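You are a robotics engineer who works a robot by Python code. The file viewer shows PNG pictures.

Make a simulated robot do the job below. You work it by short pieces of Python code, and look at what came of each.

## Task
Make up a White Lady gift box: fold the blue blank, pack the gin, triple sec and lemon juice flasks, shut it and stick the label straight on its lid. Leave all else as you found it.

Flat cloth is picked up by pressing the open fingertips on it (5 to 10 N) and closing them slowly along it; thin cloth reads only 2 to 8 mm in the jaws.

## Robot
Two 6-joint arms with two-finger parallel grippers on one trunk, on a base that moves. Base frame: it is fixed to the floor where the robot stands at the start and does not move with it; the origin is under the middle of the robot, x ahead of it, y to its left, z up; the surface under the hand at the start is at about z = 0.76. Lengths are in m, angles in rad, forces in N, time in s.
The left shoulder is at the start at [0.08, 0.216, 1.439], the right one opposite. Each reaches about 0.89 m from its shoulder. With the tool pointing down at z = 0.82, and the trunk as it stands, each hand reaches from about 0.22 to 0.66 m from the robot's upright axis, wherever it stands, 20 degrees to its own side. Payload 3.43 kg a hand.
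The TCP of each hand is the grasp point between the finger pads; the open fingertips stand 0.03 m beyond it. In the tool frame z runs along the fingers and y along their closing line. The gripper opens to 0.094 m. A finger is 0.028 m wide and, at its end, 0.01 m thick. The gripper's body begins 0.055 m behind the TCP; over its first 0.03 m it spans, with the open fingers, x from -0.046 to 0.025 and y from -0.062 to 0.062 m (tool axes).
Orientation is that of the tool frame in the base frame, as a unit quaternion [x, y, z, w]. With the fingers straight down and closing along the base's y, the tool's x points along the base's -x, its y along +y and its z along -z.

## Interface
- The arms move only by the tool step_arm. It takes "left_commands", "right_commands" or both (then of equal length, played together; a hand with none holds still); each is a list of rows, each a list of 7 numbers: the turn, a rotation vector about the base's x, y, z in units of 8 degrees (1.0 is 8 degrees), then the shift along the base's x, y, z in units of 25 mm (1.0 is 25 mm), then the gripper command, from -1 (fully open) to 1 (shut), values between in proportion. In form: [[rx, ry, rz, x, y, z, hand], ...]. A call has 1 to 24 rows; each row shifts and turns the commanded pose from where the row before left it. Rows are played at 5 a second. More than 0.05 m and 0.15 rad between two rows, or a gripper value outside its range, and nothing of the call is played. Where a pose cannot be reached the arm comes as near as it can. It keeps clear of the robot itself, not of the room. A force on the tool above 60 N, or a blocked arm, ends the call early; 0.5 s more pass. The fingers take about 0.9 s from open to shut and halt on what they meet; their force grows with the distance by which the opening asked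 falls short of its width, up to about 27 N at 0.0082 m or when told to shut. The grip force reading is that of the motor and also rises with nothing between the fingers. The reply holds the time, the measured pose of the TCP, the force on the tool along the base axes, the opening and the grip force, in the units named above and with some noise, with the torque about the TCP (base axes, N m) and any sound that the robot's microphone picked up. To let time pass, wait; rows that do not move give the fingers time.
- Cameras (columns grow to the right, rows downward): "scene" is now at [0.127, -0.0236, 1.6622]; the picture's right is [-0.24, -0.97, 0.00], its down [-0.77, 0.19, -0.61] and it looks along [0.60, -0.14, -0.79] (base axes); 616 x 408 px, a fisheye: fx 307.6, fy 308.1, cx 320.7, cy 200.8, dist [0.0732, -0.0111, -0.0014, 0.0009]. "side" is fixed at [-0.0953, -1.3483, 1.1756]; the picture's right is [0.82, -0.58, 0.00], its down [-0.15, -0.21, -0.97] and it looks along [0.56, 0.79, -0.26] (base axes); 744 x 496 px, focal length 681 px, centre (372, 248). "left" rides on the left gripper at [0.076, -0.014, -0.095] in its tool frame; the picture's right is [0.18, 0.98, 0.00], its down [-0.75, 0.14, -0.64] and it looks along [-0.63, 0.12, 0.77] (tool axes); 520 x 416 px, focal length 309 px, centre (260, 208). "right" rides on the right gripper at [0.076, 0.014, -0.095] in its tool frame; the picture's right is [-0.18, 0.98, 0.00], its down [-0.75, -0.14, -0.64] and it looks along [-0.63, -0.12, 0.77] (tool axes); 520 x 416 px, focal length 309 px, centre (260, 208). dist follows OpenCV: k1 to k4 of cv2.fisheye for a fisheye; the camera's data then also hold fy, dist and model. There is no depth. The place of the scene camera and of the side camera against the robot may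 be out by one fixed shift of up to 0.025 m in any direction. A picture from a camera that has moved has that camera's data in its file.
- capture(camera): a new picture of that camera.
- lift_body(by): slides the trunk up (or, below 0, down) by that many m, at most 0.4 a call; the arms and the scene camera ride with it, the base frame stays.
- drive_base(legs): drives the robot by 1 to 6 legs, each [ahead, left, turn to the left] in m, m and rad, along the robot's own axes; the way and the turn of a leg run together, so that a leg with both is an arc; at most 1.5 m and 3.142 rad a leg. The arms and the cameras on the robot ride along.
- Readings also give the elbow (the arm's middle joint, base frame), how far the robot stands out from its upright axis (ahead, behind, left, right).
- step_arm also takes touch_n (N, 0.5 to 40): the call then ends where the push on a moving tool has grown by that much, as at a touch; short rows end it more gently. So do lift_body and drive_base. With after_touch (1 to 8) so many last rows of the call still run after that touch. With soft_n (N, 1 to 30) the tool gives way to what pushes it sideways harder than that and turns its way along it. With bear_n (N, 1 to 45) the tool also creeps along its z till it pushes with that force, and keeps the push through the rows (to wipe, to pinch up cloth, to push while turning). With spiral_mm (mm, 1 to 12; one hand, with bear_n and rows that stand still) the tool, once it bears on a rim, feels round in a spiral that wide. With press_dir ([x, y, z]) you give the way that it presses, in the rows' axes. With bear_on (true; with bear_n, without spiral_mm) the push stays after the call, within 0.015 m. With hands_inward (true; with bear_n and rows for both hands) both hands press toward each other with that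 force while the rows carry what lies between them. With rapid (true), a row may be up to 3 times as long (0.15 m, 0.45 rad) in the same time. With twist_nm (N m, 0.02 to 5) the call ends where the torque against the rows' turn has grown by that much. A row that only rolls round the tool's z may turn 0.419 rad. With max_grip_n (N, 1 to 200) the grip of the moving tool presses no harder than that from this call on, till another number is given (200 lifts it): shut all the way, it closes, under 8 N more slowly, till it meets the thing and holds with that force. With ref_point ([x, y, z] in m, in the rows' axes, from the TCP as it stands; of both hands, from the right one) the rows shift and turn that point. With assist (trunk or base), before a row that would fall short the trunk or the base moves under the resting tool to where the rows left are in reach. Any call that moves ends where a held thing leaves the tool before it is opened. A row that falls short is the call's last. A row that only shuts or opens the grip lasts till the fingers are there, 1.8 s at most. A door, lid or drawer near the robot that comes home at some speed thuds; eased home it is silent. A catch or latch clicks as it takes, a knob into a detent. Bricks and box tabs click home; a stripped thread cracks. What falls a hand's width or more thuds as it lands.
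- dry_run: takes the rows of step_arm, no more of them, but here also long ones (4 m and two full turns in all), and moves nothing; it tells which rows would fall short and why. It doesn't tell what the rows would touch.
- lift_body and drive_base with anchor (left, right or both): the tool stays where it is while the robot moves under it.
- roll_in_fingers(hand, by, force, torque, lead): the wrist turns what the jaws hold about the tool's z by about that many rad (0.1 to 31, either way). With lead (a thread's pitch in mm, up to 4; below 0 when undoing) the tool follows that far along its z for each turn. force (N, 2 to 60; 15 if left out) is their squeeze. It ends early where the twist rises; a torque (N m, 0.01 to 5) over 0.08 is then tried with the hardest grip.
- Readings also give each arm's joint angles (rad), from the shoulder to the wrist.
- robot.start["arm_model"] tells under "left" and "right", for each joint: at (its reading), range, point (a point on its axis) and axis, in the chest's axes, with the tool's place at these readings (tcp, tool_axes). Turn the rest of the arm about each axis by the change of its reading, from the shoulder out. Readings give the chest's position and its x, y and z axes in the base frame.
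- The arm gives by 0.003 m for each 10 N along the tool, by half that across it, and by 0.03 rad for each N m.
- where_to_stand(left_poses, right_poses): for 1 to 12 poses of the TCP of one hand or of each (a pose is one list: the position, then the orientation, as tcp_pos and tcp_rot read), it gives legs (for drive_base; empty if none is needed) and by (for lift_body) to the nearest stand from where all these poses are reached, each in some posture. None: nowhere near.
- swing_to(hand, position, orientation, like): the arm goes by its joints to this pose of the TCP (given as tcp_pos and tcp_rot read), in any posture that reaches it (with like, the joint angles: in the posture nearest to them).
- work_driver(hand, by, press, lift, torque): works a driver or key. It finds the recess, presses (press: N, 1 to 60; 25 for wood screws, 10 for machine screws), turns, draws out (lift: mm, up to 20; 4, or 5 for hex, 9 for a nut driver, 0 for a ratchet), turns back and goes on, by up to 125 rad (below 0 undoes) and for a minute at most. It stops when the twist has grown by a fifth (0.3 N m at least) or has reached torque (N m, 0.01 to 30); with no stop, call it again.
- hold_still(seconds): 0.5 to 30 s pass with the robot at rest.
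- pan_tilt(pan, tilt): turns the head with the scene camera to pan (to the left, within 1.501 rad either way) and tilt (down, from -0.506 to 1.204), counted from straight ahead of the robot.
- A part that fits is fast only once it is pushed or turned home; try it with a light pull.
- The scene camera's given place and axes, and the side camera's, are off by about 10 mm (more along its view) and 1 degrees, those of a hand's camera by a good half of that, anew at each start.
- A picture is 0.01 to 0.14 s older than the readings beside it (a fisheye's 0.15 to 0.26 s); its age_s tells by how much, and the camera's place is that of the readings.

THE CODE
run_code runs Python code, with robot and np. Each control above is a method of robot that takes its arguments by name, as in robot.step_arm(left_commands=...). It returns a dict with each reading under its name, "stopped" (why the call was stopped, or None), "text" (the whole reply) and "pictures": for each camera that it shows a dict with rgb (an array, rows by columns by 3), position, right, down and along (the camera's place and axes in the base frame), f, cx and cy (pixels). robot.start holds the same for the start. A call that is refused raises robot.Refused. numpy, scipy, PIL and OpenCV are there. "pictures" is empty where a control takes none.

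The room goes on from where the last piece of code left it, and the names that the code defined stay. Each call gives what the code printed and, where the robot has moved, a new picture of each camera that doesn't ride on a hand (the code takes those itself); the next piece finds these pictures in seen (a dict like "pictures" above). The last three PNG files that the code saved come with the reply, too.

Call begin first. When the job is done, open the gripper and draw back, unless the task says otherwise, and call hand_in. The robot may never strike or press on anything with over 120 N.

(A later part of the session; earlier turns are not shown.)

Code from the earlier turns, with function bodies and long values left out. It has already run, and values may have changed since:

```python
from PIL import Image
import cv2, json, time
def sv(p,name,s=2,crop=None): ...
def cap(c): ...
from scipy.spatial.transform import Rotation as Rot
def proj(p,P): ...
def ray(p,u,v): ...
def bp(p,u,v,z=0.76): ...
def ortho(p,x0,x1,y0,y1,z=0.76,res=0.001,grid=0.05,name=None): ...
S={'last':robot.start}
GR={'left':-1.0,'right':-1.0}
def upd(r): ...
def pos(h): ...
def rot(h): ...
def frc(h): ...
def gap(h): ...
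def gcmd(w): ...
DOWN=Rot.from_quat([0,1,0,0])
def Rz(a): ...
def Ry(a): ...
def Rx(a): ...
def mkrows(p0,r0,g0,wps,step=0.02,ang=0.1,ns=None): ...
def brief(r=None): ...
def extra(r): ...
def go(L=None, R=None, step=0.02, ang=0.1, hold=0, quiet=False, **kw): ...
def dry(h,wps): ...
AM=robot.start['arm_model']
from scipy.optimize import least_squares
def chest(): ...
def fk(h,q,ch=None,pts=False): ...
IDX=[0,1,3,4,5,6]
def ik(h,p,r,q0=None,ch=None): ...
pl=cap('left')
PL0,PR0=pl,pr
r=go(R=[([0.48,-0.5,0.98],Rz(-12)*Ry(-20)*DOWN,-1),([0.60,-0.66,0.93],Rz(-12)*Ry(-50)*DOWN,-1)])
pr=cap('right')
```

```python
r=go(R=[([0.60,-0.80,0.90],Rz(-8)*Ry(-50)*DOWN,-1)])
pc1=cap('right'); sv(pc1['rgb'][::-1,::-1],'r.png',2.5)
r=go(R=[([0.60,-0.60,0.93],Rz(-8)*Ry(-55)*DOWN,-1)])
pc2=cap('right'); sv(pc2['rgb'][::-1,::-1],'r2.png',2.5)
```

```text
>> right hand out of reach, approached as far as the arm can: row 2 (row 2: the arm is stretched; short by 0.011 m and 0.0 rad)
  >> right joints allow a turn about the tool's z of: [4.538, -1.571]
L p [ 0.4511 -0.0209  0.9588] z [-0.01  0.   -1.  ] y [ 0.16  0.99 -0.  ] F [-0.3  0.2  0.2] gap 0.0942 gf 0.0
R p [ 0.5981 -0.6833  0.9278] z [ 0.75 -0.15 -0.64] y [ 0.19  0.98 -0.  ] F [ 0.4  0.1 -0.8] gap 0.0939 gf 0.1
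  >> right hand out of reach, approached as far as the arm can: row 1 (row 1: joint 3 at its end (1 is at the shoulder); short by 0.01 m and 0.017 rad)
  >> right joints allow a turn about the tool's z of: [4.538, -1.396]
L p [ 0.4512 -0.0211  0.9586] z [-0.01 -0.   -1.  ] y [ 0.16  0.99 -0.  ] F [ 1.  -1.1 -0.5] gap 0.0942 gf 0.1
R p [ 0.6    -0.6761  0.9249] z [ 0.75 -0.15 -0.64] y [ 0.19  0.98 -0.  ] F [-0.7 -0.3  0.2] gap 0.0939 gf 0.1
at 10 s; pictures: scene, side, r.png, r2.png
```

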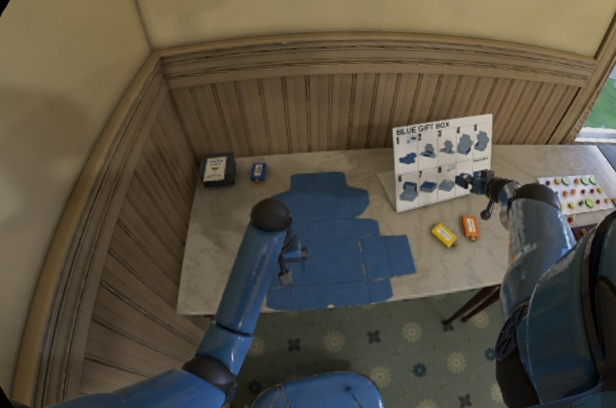

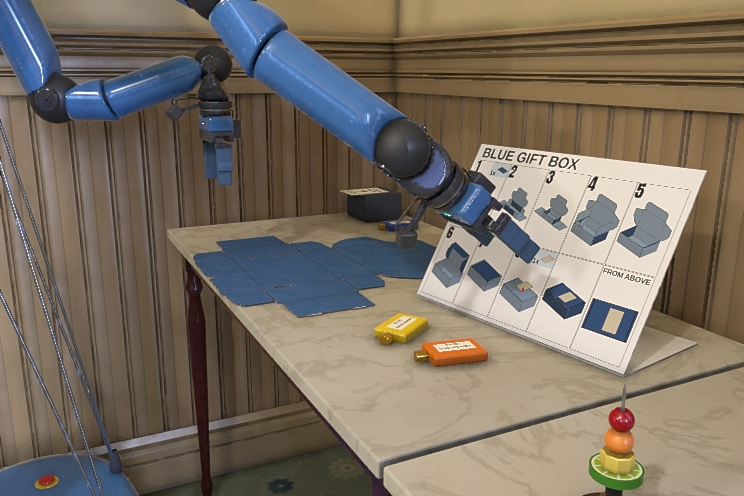

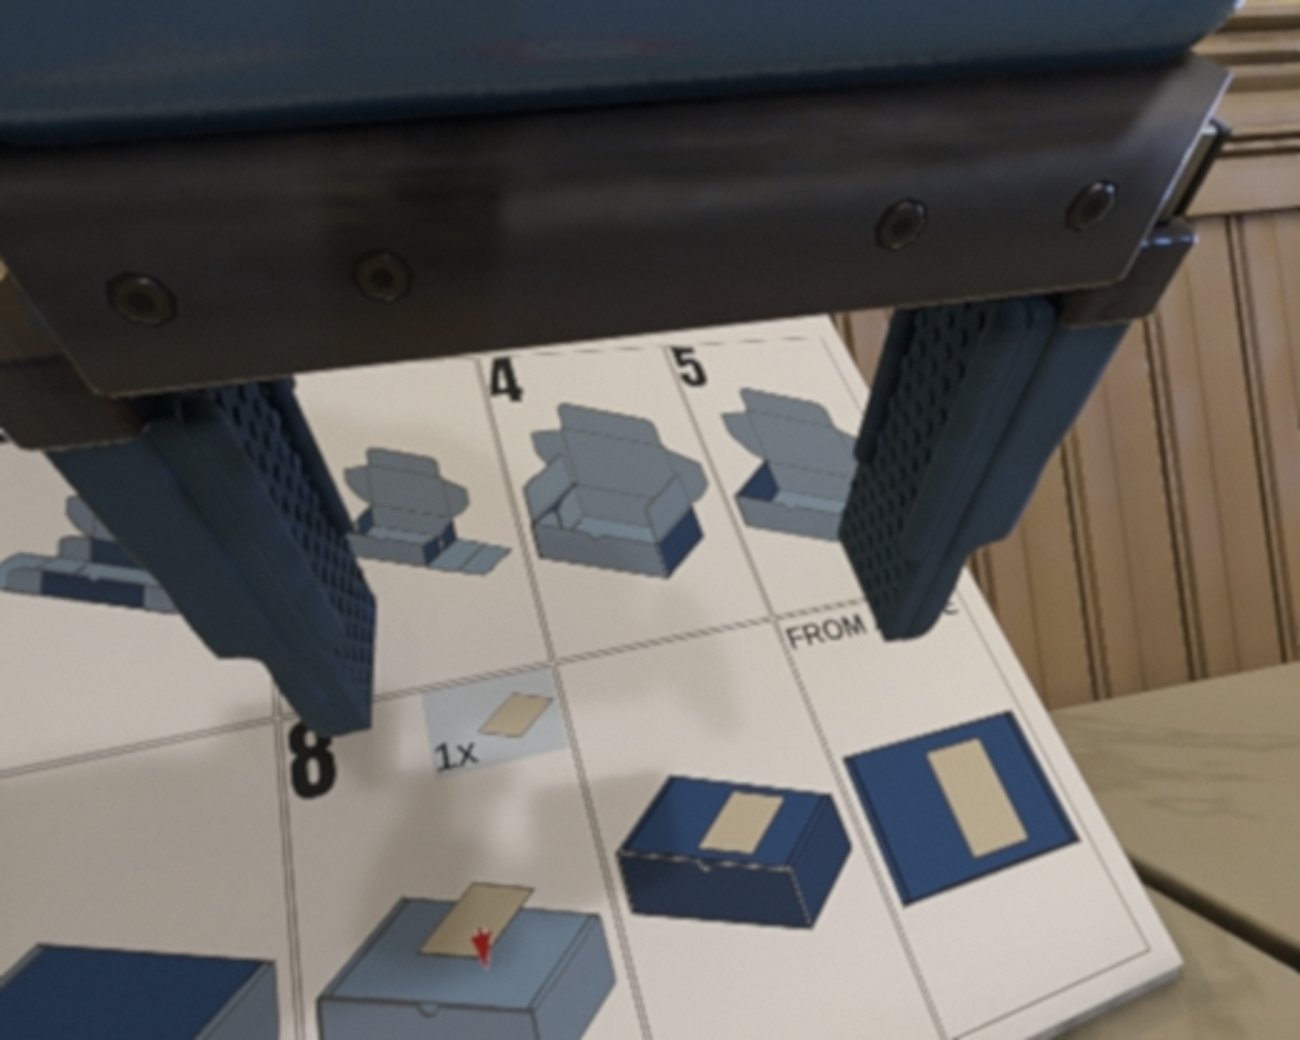

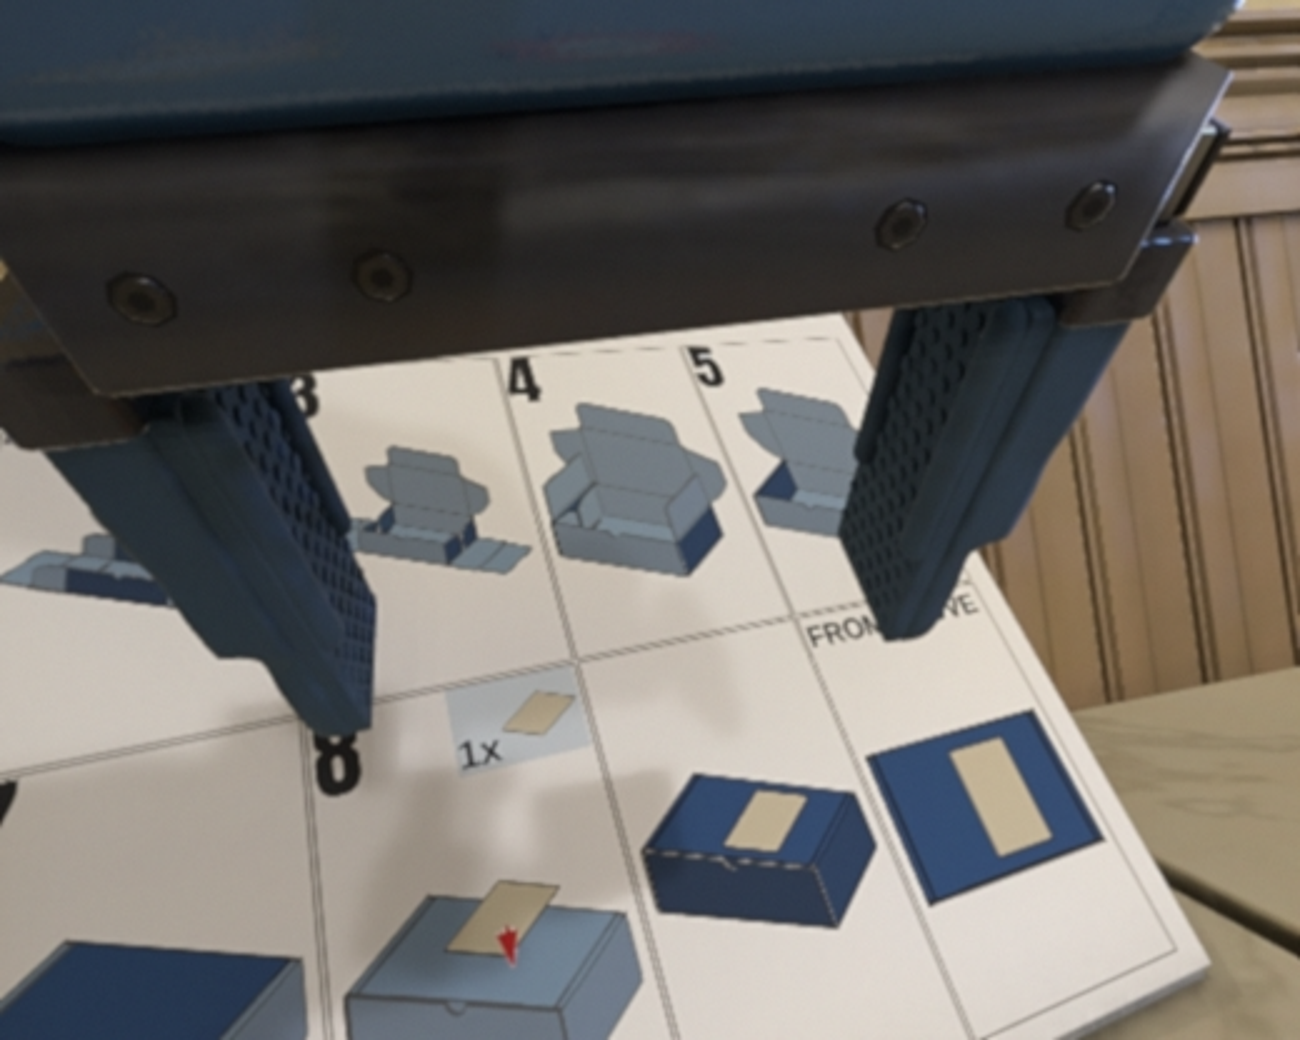

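```python
src=np.float32([[845,758],[1011,712],[1080,839],[905,905]]); dst=np.float32([[0,0],[1,0],[1,1],[0,1]])
H=cv2.getPerspectiveTransform(src,dst)
print(cv2.perspectiveTransform(np.float32([[[927,752],[977,738],[1027,838],[976,857]]]),H))
im=np.array(Image.open('r.png')); W2=cv2.warpPerspective(im,np.array([[690,0,50],[0,480,50],[0,0,1]])@H,(790,580)); Image.fromarray(W2).save('lab.png')
print(S['last']['right_joint angles'])
r=go(R=[(pos('right')+[-0.03,0.03,0.04],None,-1)])
print(S['last']['right_joint angles'])
```

```text
[[[0.4269 0.1168]
  [0.7309 0.1195]
  [0.7264 0.8767]
  [0.4261 0.8795]]]
[0.867, 0.969, 0.0, 0.019, 1.176, -0.548, -1.588]
  >> right hand out of reach, approached as far as the arm can: row 1 (row 1: joint 3 at its end (1 is at the shoulder); short by 0.019 m and 0.0 rad)
  >> right joints allow a turn about the tool's z of: [4.538, -1.396]
L p [ 0.4513 -0.0213  0.9586] z [-0.01 -0.   -1.  ] y [ 0.16  0.99 -0.  ] F [ 0.2 -0.6 -0.1] gap 0.0942 gf 0.1
R p [ 0.5998 -0.6763  0.9246] z [ 0.75 -0.15 -0.64] y [ 0.2   0.98 -0.  ] F [ 0.1 -0.1 -0.2] gap 0.0939 gf 0.1
[0.869, 0.967, 0.0, 0.019, 1.175, -0.548, -1.587]
at 10 s; pictures: scene, side, lab.png
```

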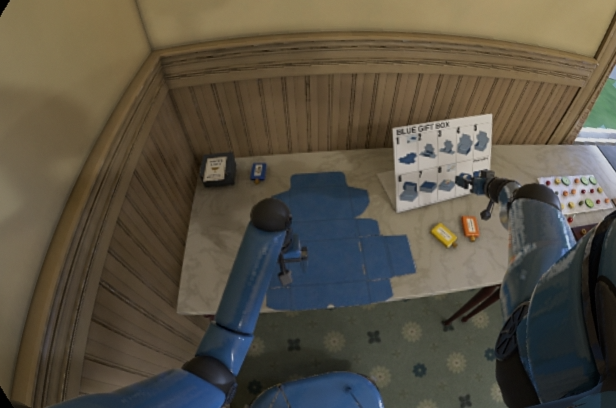

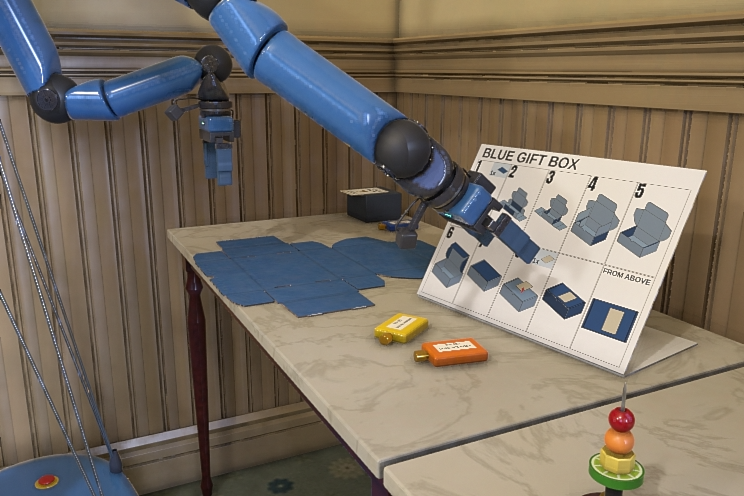

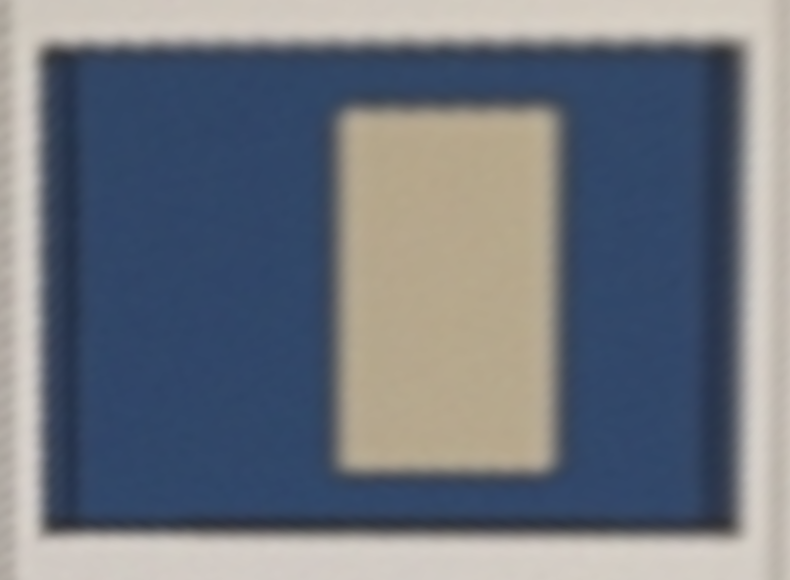

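```python
def swing(h,p,r,like=None):
    kw={} if like is None else {'like':[float(x) for x in like]}
    rr=upd(robot.swing_to(hand=h,position=[float(x) for x in p],orientation=[float(x) for x in r.as_quat()],**kw)); extra(rr); brief(rr); return rr
p=np.array([0.55,-0.62,0.98]); R_=Rz(-12)*Ry(-50)*DOWN
q,e=ik('right',p,R_,q0=[0.8,0.5,0,1,0.5,-0.9,-0.8]); print(q,e)
swing('right',p,R_,q)
print(S['last']['right_joint angles'])
```

```text
[ 0.8666  0.3772  0.      1.3033  0.5861 -1.009  -0.8004] 1.8859585477995695e-10
L p [ 0.4511 -0.0212  0.9589] z [-0.  0. -1.] y [0.16 0.99 0.  ] F [ 0.1 -0.1 -0.5] gap 0.0942 gf 0.1
R p [ 0.5496 -0.6188  0.9802] z [ 0.75 -0.16 -0.64] y [ 0.2   0.98 -0.  ] F [ 0.7  0.1 -0.5] gap 0.0939 gf 0.0
[0.866, 0.379, 0.0, 1.297, 0.59, -1.005, -0.808]
at 13 s; pictures: scene, side
```

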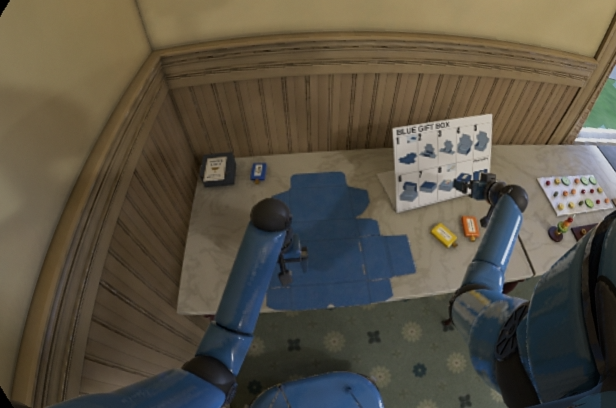

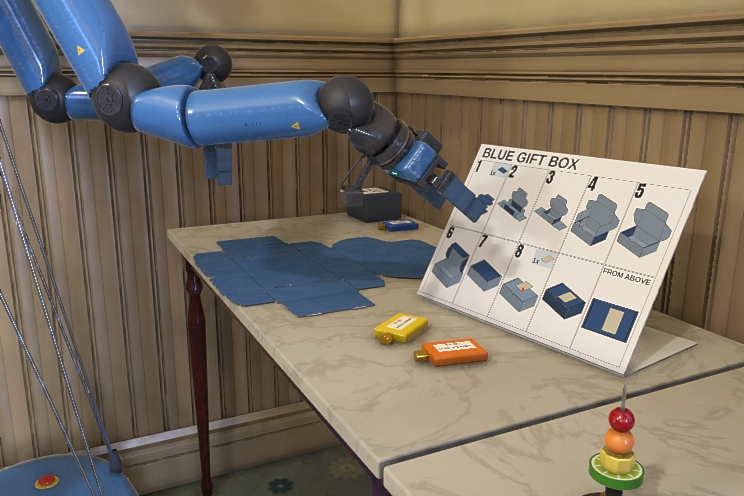

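```python
def check(h,wps,q0=None,p0=None,r0=None,ch=None,verbose=False):
    p=pos(h) if p0 is None else np.array(p0); r=rot(h) if r0 is None else r0
    rows,_=mkrows(p,r,0,wps,step=0.03,ang=0.15); q=np.array(S['last'][h+'_joint angles'] if q0 is None else q0); ok=True; Q=[]
    for i,w in enumerate(rows):
        p=p+np.array(w[3:6])*0.025; r=Rot.from_rotvec(np.array(w[:3])*np.radians(8))*r
        q2,e=ik(h,p,r,q,ch); 
        if e>0.0015 or q2[3]<0.3 or np.abs(q2-q).max()>0.7:
            print('CHECK',h,'row',i,'/',len(rows),'p',p,'q',q2.round(2),'err %.4f'%e); ok=False; break
        q=q2; Q.append(q)
    if verbose and Q: print(h,'qmin',np.min(Q,0).round(2),'qmax',np.max(Q,0).round(2))
    return ok
_go=go
def go(L=None,R=None,chk=True,**kw):
    if chk:
        for h,w in (('left',L),('right',R)):
            if w is not None and not check(h,[w] if isinstance(w,tuple) else w): raise RuntimeError('unreachable')
    return _go(L,R,**kw)
r=go(R=[([0.61,-0.55,0.93],Rz(-8)*Ry(-50)*DOWN,-1)])
pc2=cap('right'); sv(pc2['rgb'][::-1,::-1],'r2.png',2.5)
```

```text
>> right joints allow a turn about the tool's z of: [3.84, -2.094]
L p [ 0.4512 -0.0213  0.9588] z [-0.01  0.   -1.  ] y [ 0.16  0.99 -0.  ] F [-0.7 -0.4  0. ] gap 0.0942 gf 0.0
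R p [ 0.6121 -0.554   0.9293] z [ 0.76 -0.11 -0.64] y [ 0.14  0.99 -0.  ] F [-0.3 -0.2  0.1] gap 0.0939 gf 0.0
at 15 s; pictures: scene, side, r2.png
```

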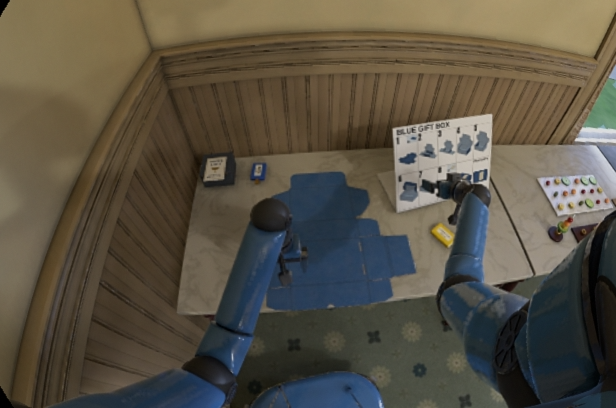

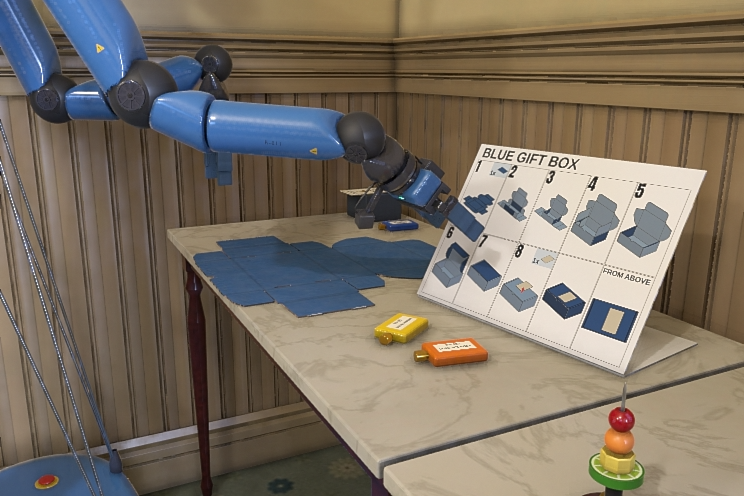

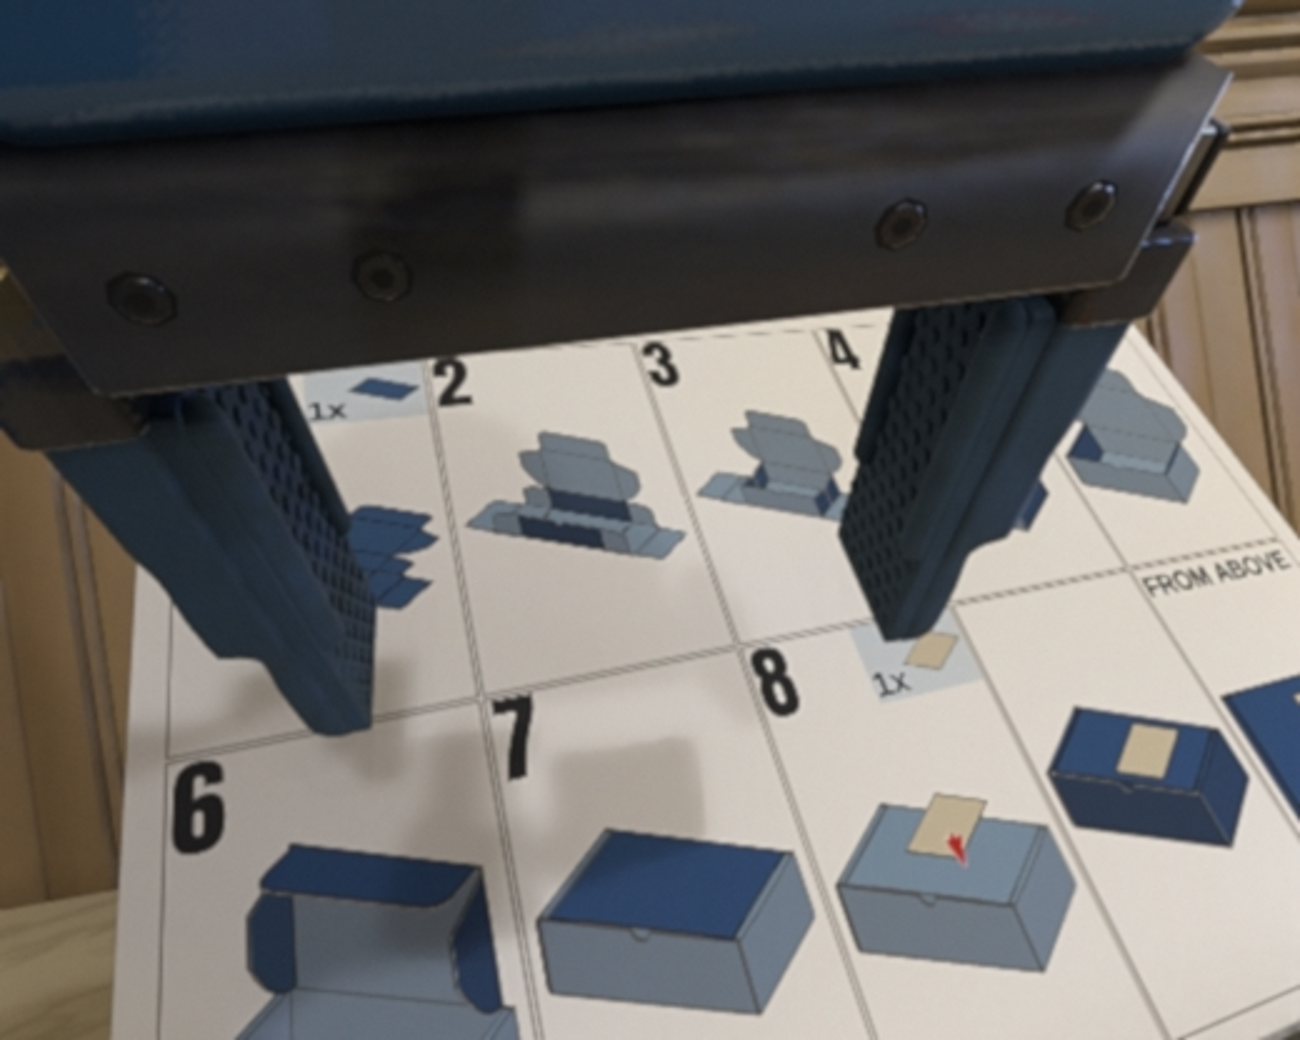

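```python
r=go(R=[([0.5,-0.45,0.96],Rz(-9)*Ry(-20)*DOWN,-1),([0.36,-0.22,0.93],Rz(-9)*DOWN,-1)])
PR1=cap('right')
ortho(PL0,0.38,0.78,-0.3,0.25,res=0.0005,name='o1.png');ortho(PR0,0.35,0.78,-0.55,0.0,res=0.0005,name='o2.png');ortho(PR1,0.33,0.7,-0.5,0.05,res=0.0005,name='o3.png');
```

```text
>> right joints allow a turn about the tool's z of: [2.793, -3.142]
L p [ 0.4509 -0.0211  0.959 ] z [-0.  0. -1.] y [ 0.16  0.99 -0.  ] F [ 0.2 -1.2  0.7] gap 0.0942 gf 0.0
R p [ 0.3577 -0.2171  0.9319] z [-0. -0. -1.] y [ 0.16  0.99 -0.  ] F [-1.   0.1  0.5] gap 0.0939 gf 0.0
at 20 s; pictures: scene, side, o1.png, o2.png, o3.png
```

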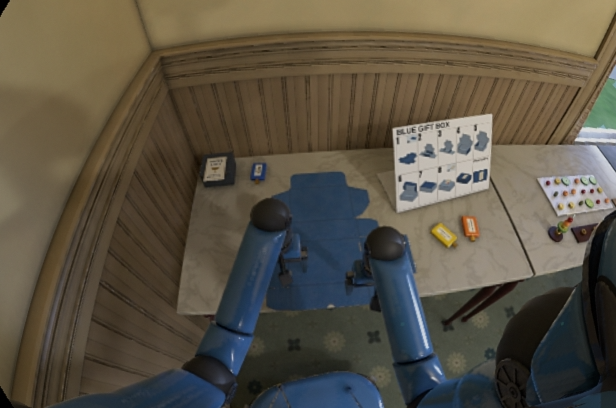

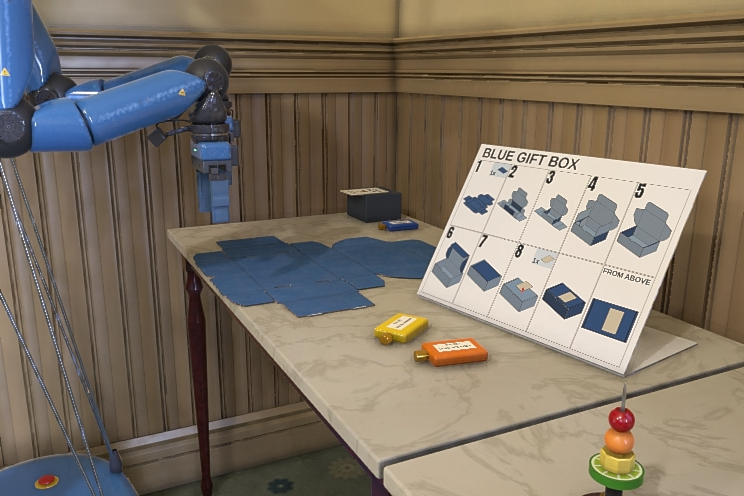

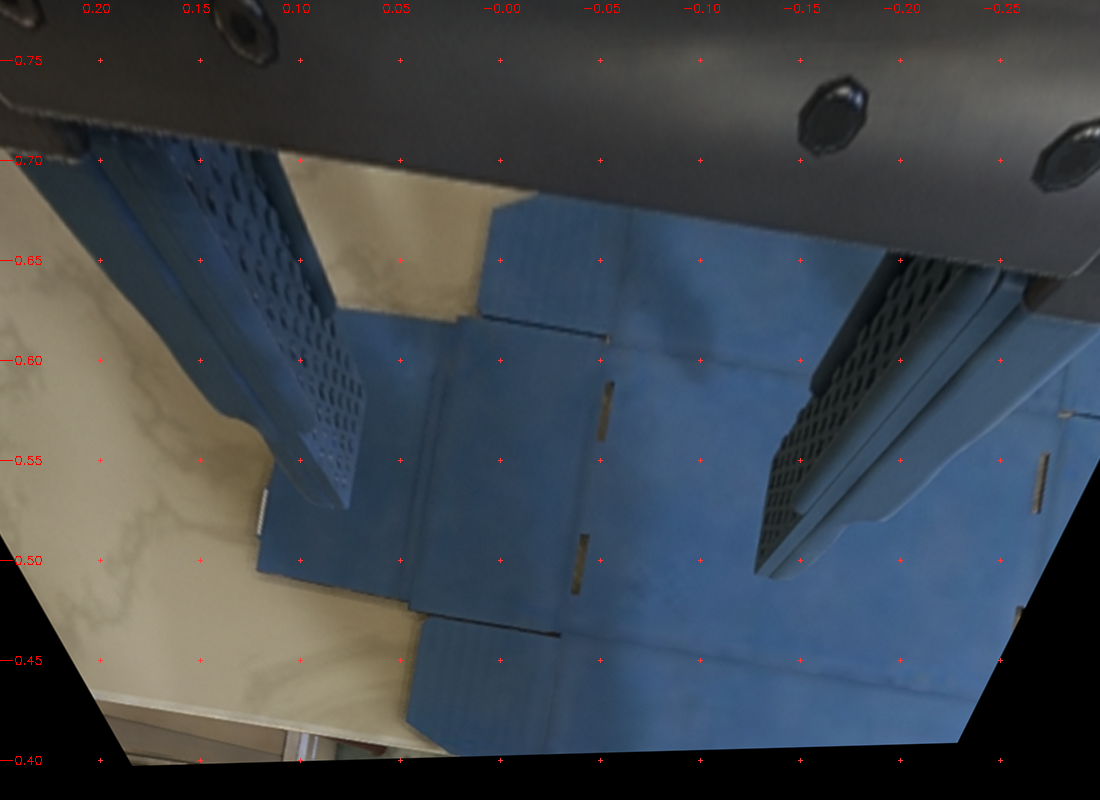

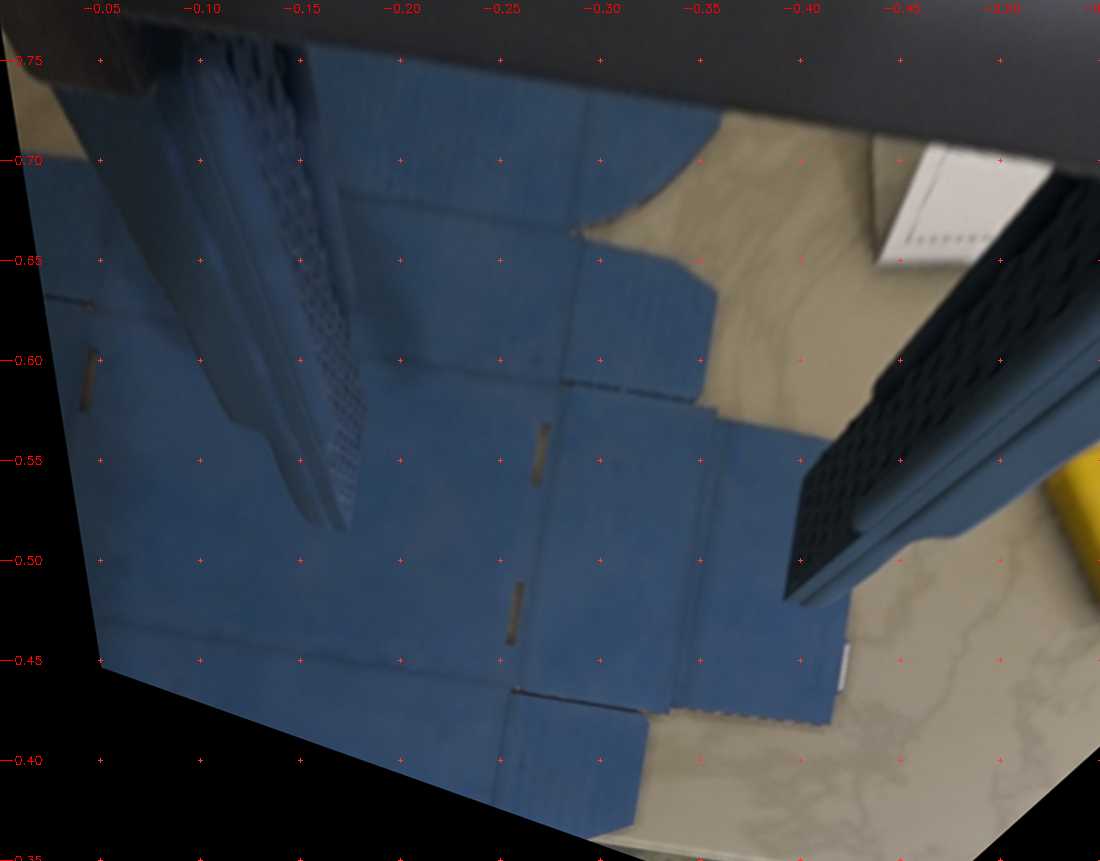

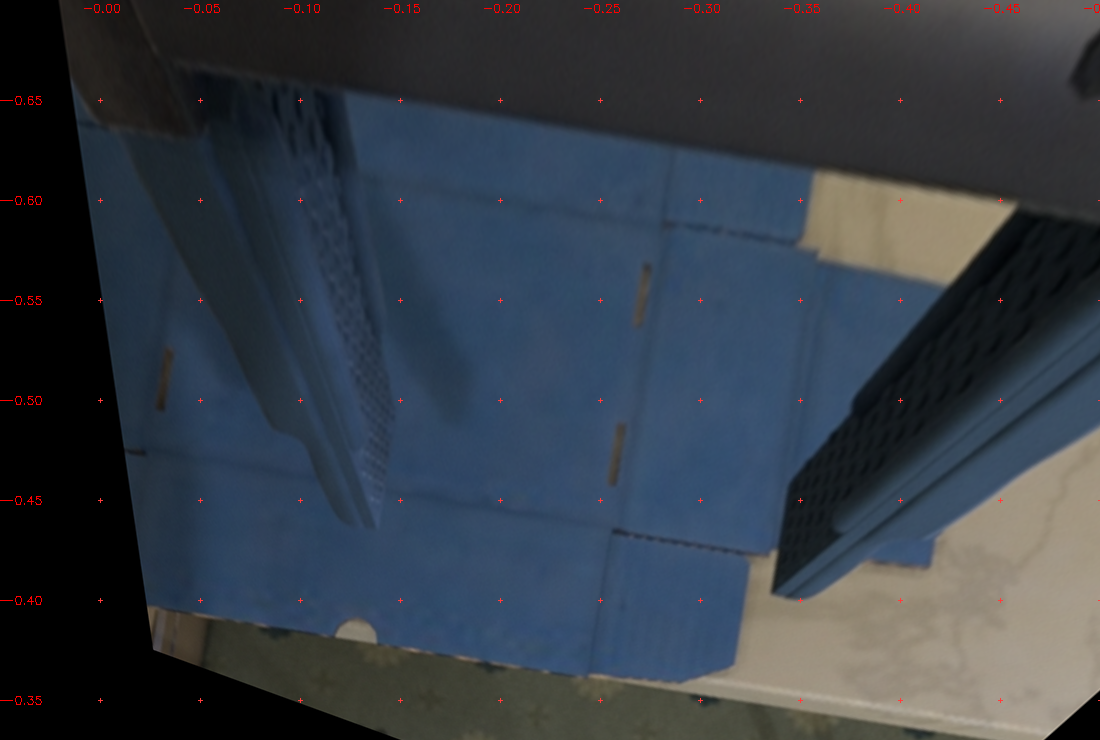

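```python
def snap(h):
    r=robot.capture(camera=h); p=dict(r['pictures'][h]); p['tp']=pos(h); p['tr']=rot(h); p['h']=h; return p
def still(t=0.5):
    r=upd(robot.hold_still(seconds=t)); extra(r); return r
VR=[];VL=[]
go(L=([0.50,0.10,0.95],Rz(-9)*DOWN,-1),quiet=True)
for p,yw,tl in [([0.42,-0.30,0.90],-9,0),([0.48,-0.38,0.86],-9,0),([0.46,-0.42,0.88],35,0),([0.52,-0.40,0.90],70,0),([0.46,-0.27,0.88],-50,0),([0.53,-0.27,0.88],-90,0),([0.46,-0.33,0.88],-9,-15),([0.52,-0.33,0.85],-9,12),([0.45,-0.33,0.95],-9,0)]:
    go(R=(p,Rz(yw)*Ry(tl)*DOWN,-1),quiet=True,step=0.03,ang=0.14); still(); VR.append(snap('right'))
go(R=([0.45,-0.38,0.93],Rz(-9)*DOWN,-1),quiet=True)
for p,yw,tl in [([0.48,0.02,0.90],-9,0),([0.53,0.06,0.86],-9,0),([0.50,-0.04,0.88],35,0),([0.55,-0.05,0.89],70,0),([0.51,0.08,0.88],-45,0),([0.55,0.06,0.89],-75,0),([0.50,0.0,0.88],-9,-15),([0.55,0.0,0.85],-9,8),([0.48,0.02,0.95],-9,0)]:
    go(L=(p,Rz(yw)*Ry(tl)*DOWN,-1),quiet=True,step=0.03,ang=0.14); still(); VL.append(snap('left'))
def sheet(ims,n,name,s=1):
    ims=[i['rgb'] if isinstance(i,dict) else i for i in ims]
    while len(ims)%n: ims.append(ims[0]*0)
    sv(np.vstack([np.hstack(ims[i:i+n]) for i in range(0,len(ims),n)]),name,s)
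sheet(VR,3,'r.png');sheet(VL,3,'l.png')
```

```text
>> left joints allow a turn about the tool's z of: [2.967, -2.793]
  >> right joints allow a turn about the tool's z of: [2.967, -2.793]
  >> right joints allow a turn about the tool's z of: [3.142, -2.618]
  >> right joints allow a turn about the tool's z of: [4.014, -1.92]
  >> right joints allow a turn about the tool's z of: [4.538, -1.396]
  >> right joints allow a turn about the tool's z of: [2.269, -3.665]
  >> right joints allow a turn about the tool's z of: [1.396, -4.363]
  >> right joints allow a turn about the tool's z of: [3.142, -2.793]
  >> right joints allow a turn about the tool's z of: [2.967, -2.793]
  >> right joints allow a turn about the tool's z of: [3.142, -2.793]
  >> right joints allow a turn about the tool's z of: [3.142, -2.618]
  >> left joints allow a turn about the tool's z of: [3.142, -2.618]
  >> left joints allow a turn about the tool's z of: [3.142, -2.793]
  >> left joints allow a turn about the tool's z of: [4.014, -1.745]
  >> left joints allow a turn about the tool's z of: [4.712, -1.222]
  >> left joints allow a turn about the tool's z of: [2.443, -3.491]
  >> left joints allow a turn about the tool's z of: [1.92, -3.84]
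  >> left joints allow a turn about the tool's z of: [3.316, -2.618]
  >> left joints allow a turn about the tool's z of: [3.142, -2.618]
  >> left joints allow a turn about the tool's z of: [3.316, -2.618]
at 63 s; pictures: scene, side, r.png, l.png
```

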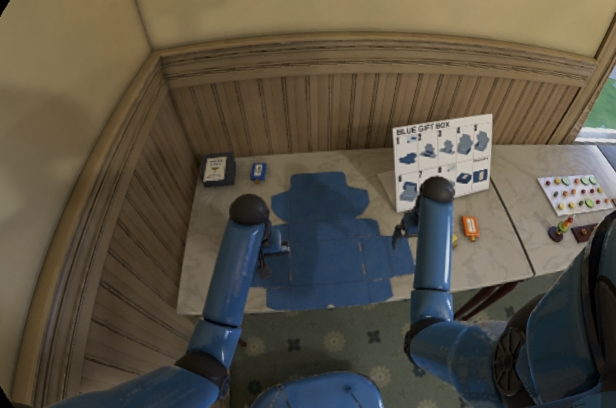

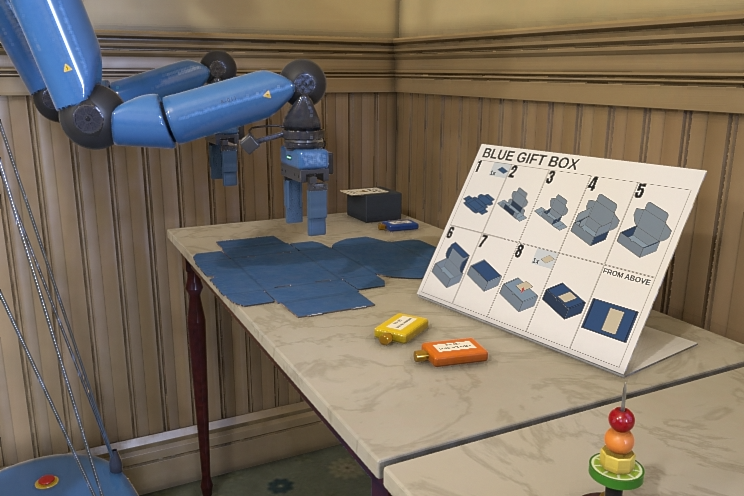

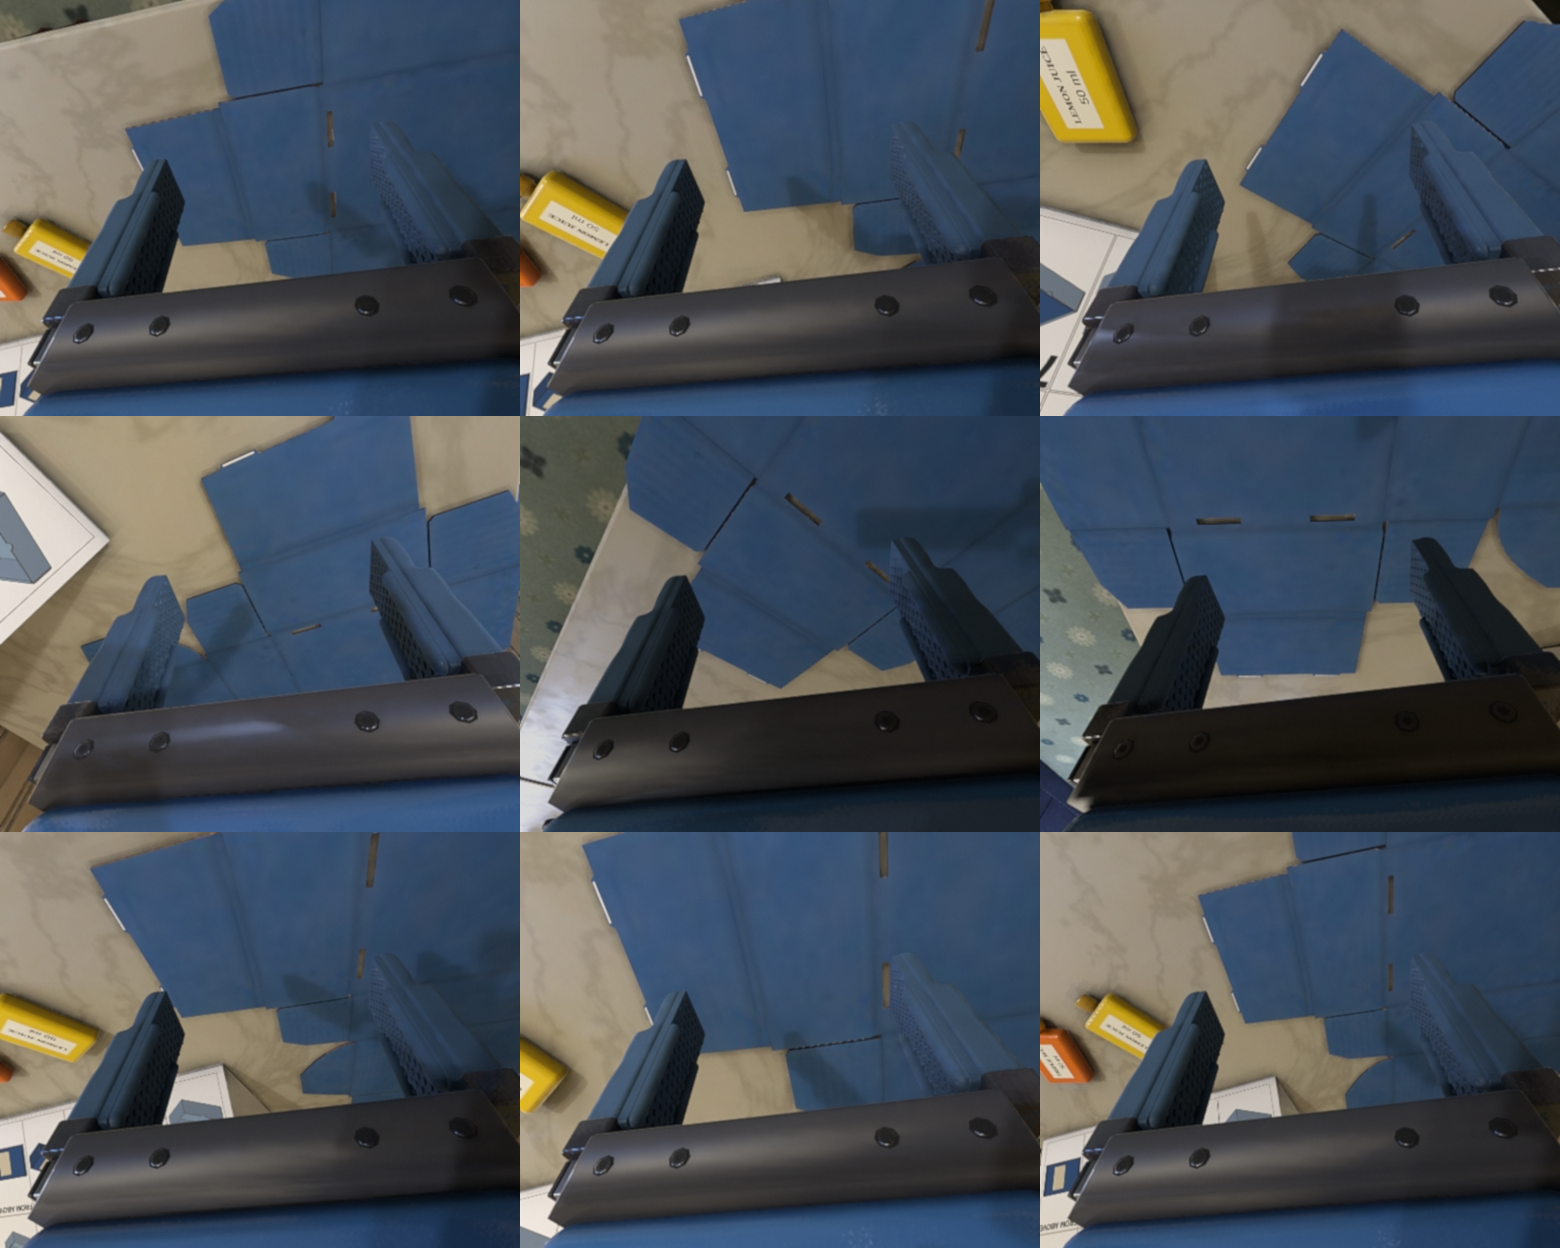

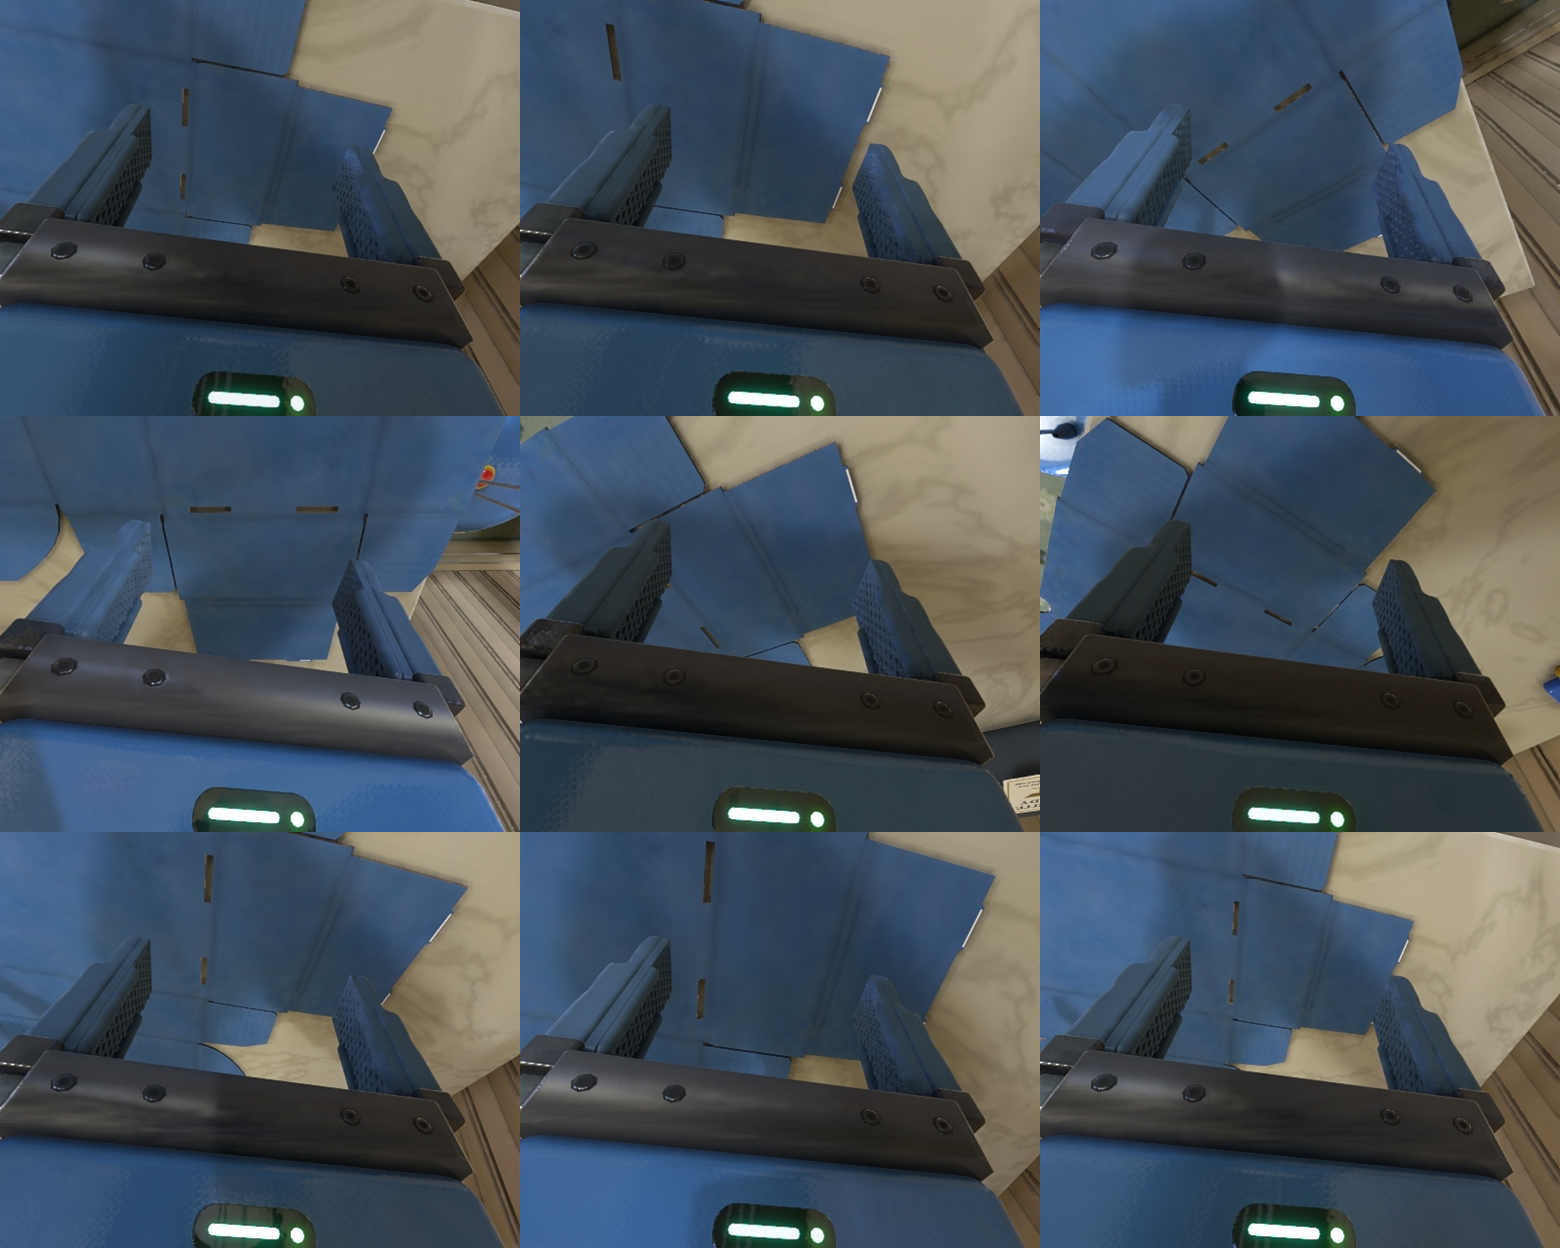

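```python
def extra(r):
    keys=('clock','left_','right_','trunk travel','robot x','stands out','chest ','head pan','left joints allow','right joints allow')
    for l in r['text'].split('\n'):
        if l.strip() and not l.startswith(keys): print('  >>',l)
obsR={0:dict(A=(125,128),S1=(330.5,129),S2=(333,205)),1:dict(A=(680,19),B=(745,210.5)),2:dict(A=(1341,29.5),B=(1240,184),S2=(1404.5,239)),3:dict(B=(202,477),S2=(306,629)),
4:dict(S1=(803,509),B=(780,688)),5:dict(S1=(1219,521),S2=(1332,517.5),B=(1357,672.5)),6:dict(A=(90,868),S2=(361,964)),7:dict(A=(582,845),S2=(886,985)),8:dict(A=(1198,895),B=(1246,1022),S1=(1391,894),S2=(1390,977))}
obsL={0:dict(C=(392,107),S3=(185.5,107),S4=(183,186)),1:dict(C=(889,56),D=(827,222.5),S3=(614,52)),2:dict(S3=(1292,97),S4=(1213,153)),3:dict(S3=(317,509),S4=(210,509.5),C=(329,659)),
4:dict(C=(836,441),S4=(710,637)),5:dict(D=(1436,489),S4=(1278,617)),6:dict(C=(468,887),S3=(208.5,879),S4=(203.5,970)),7:dict(C=(995,876),S3=(708,872),S4=(701,999)),8:dict(C=(1413,920),S3=(1235.5,918),S4=(1231,991))}
def blue(p):
    im=p['rgb'].astype(np.float32); return (im[...,2]-im[...,0])/(im.sum(2)+10)
OB=[]
for V,ob in ((VR,obsR),(VL,obsL)):
    for i,d in ob.items():
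        b=blue(V[i])
        for k,(u,v) in d.items():
            u-=520*(i%3); v-=416*(i//3); u0,v0=u,v
            if k[0]=='S':
                n,lab=cv2.connectedComponents((b<0.09).astype(np.uint8)); l=lab[int(v),int(u)]
                yy,xx=np.nonzero(lab==l)
                if l>0 and len(xx)<900:
                    # centroid on the plane
                    P=np.array([bp(V[i],x+0.5,y+0.5) for x,y in zip(xx,yy)]); w=np.linalg.norm(P-V[i]['position'],axis=1)**3
                    u,v=proj(V[i],(P*w[:,None]).sum(0)/w.sum())[0]
            else:
                c=cv2.cornerSubPix(b,np.float32([[[u,v]]]),(5,5),(-1,-1),(3,30,0.01))[0,0]+0.5
                if np.hypot(c[0]-u,c[1]-v)<3: u,v=c
            OB.append((V[i],k,u,v)); 
CAL={'left':np.zeros(6),'right':np.zeros(6)}
def fixcam(p,c=None):
    c=CAL[p['h']] if c is None else c
    q=dict(p); B=np.array([p['right'],p['down'],p['along']]).T
    q['position']=p['position']+B@c[:3]; B2=B@Rot.from_rotvec(c[3:6]).as_matrix()
    q['right'],q['down'],q['along']=B2.T; return q
names=sorted({o[1] for o in OB})
P0={k:np.mean([bp(p,u,v) for p,kk,u,v in OB if kk==k],0) for k in names}
def res(x):
    c={'left':x[:6],'right':x[6:12]}; P={k:x[12+3*i:15+3*i] for i,k in enumerate(names)}
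    e=[proj(fixcam(p,c[p['h']]),P[k])[0]-[u,v] for p,k,u,v in OB]
    zs=np.array([P[k][2] for k in names if k[0]=='S'])
    return np.r_[np.ravel(e),x[:3]/0.008,x[6:9]/0.008,x[3:6]/0.015,x[9:12]/0.015,(zs-zs.mean())/0.0005]
s=least_squares(res,np.r_[np.zeros(12),np.ravel([P0[k] for k in names])],loss='soft_l1')
print(s.x[:6],s.x[6:12]); print(np.sqrt(np.mean(s.fun[:2*len(OB)]**2)),np.abs(s.fun).max())
for i,k in enumerate(names): print(k,s.x[12+3*i:15+3*i])
CAL['left']=s.x[:6];CAL['right']=s.x[6:12]
```

```text
[ 0.0032  0.0062 -0.0055 -0.0033  0.009  -0.0051] [-0.0045 -0.0008 -0.0034  0.0066 -0.003   0.0005]
0.6609884378884068 2.727453026246053
A [ 0.4123 -0.4182  0.761 ]
B [ 0.5513 -0.441   0.76  ]
C [0.5011 0.1324 0.76  ]
D [0.6408 0.1106 0.7577]
S1 [ 0.469  -0.2604  0.7607]
S2 [ 0.5489 -0.2731  0.7606]
S3 [ 0.5049 -0.0343  0.7604]
S4 [ 0.5845 -0.0465  0.7604]
at 63 s; pictures: none, as the robot has not moved
```

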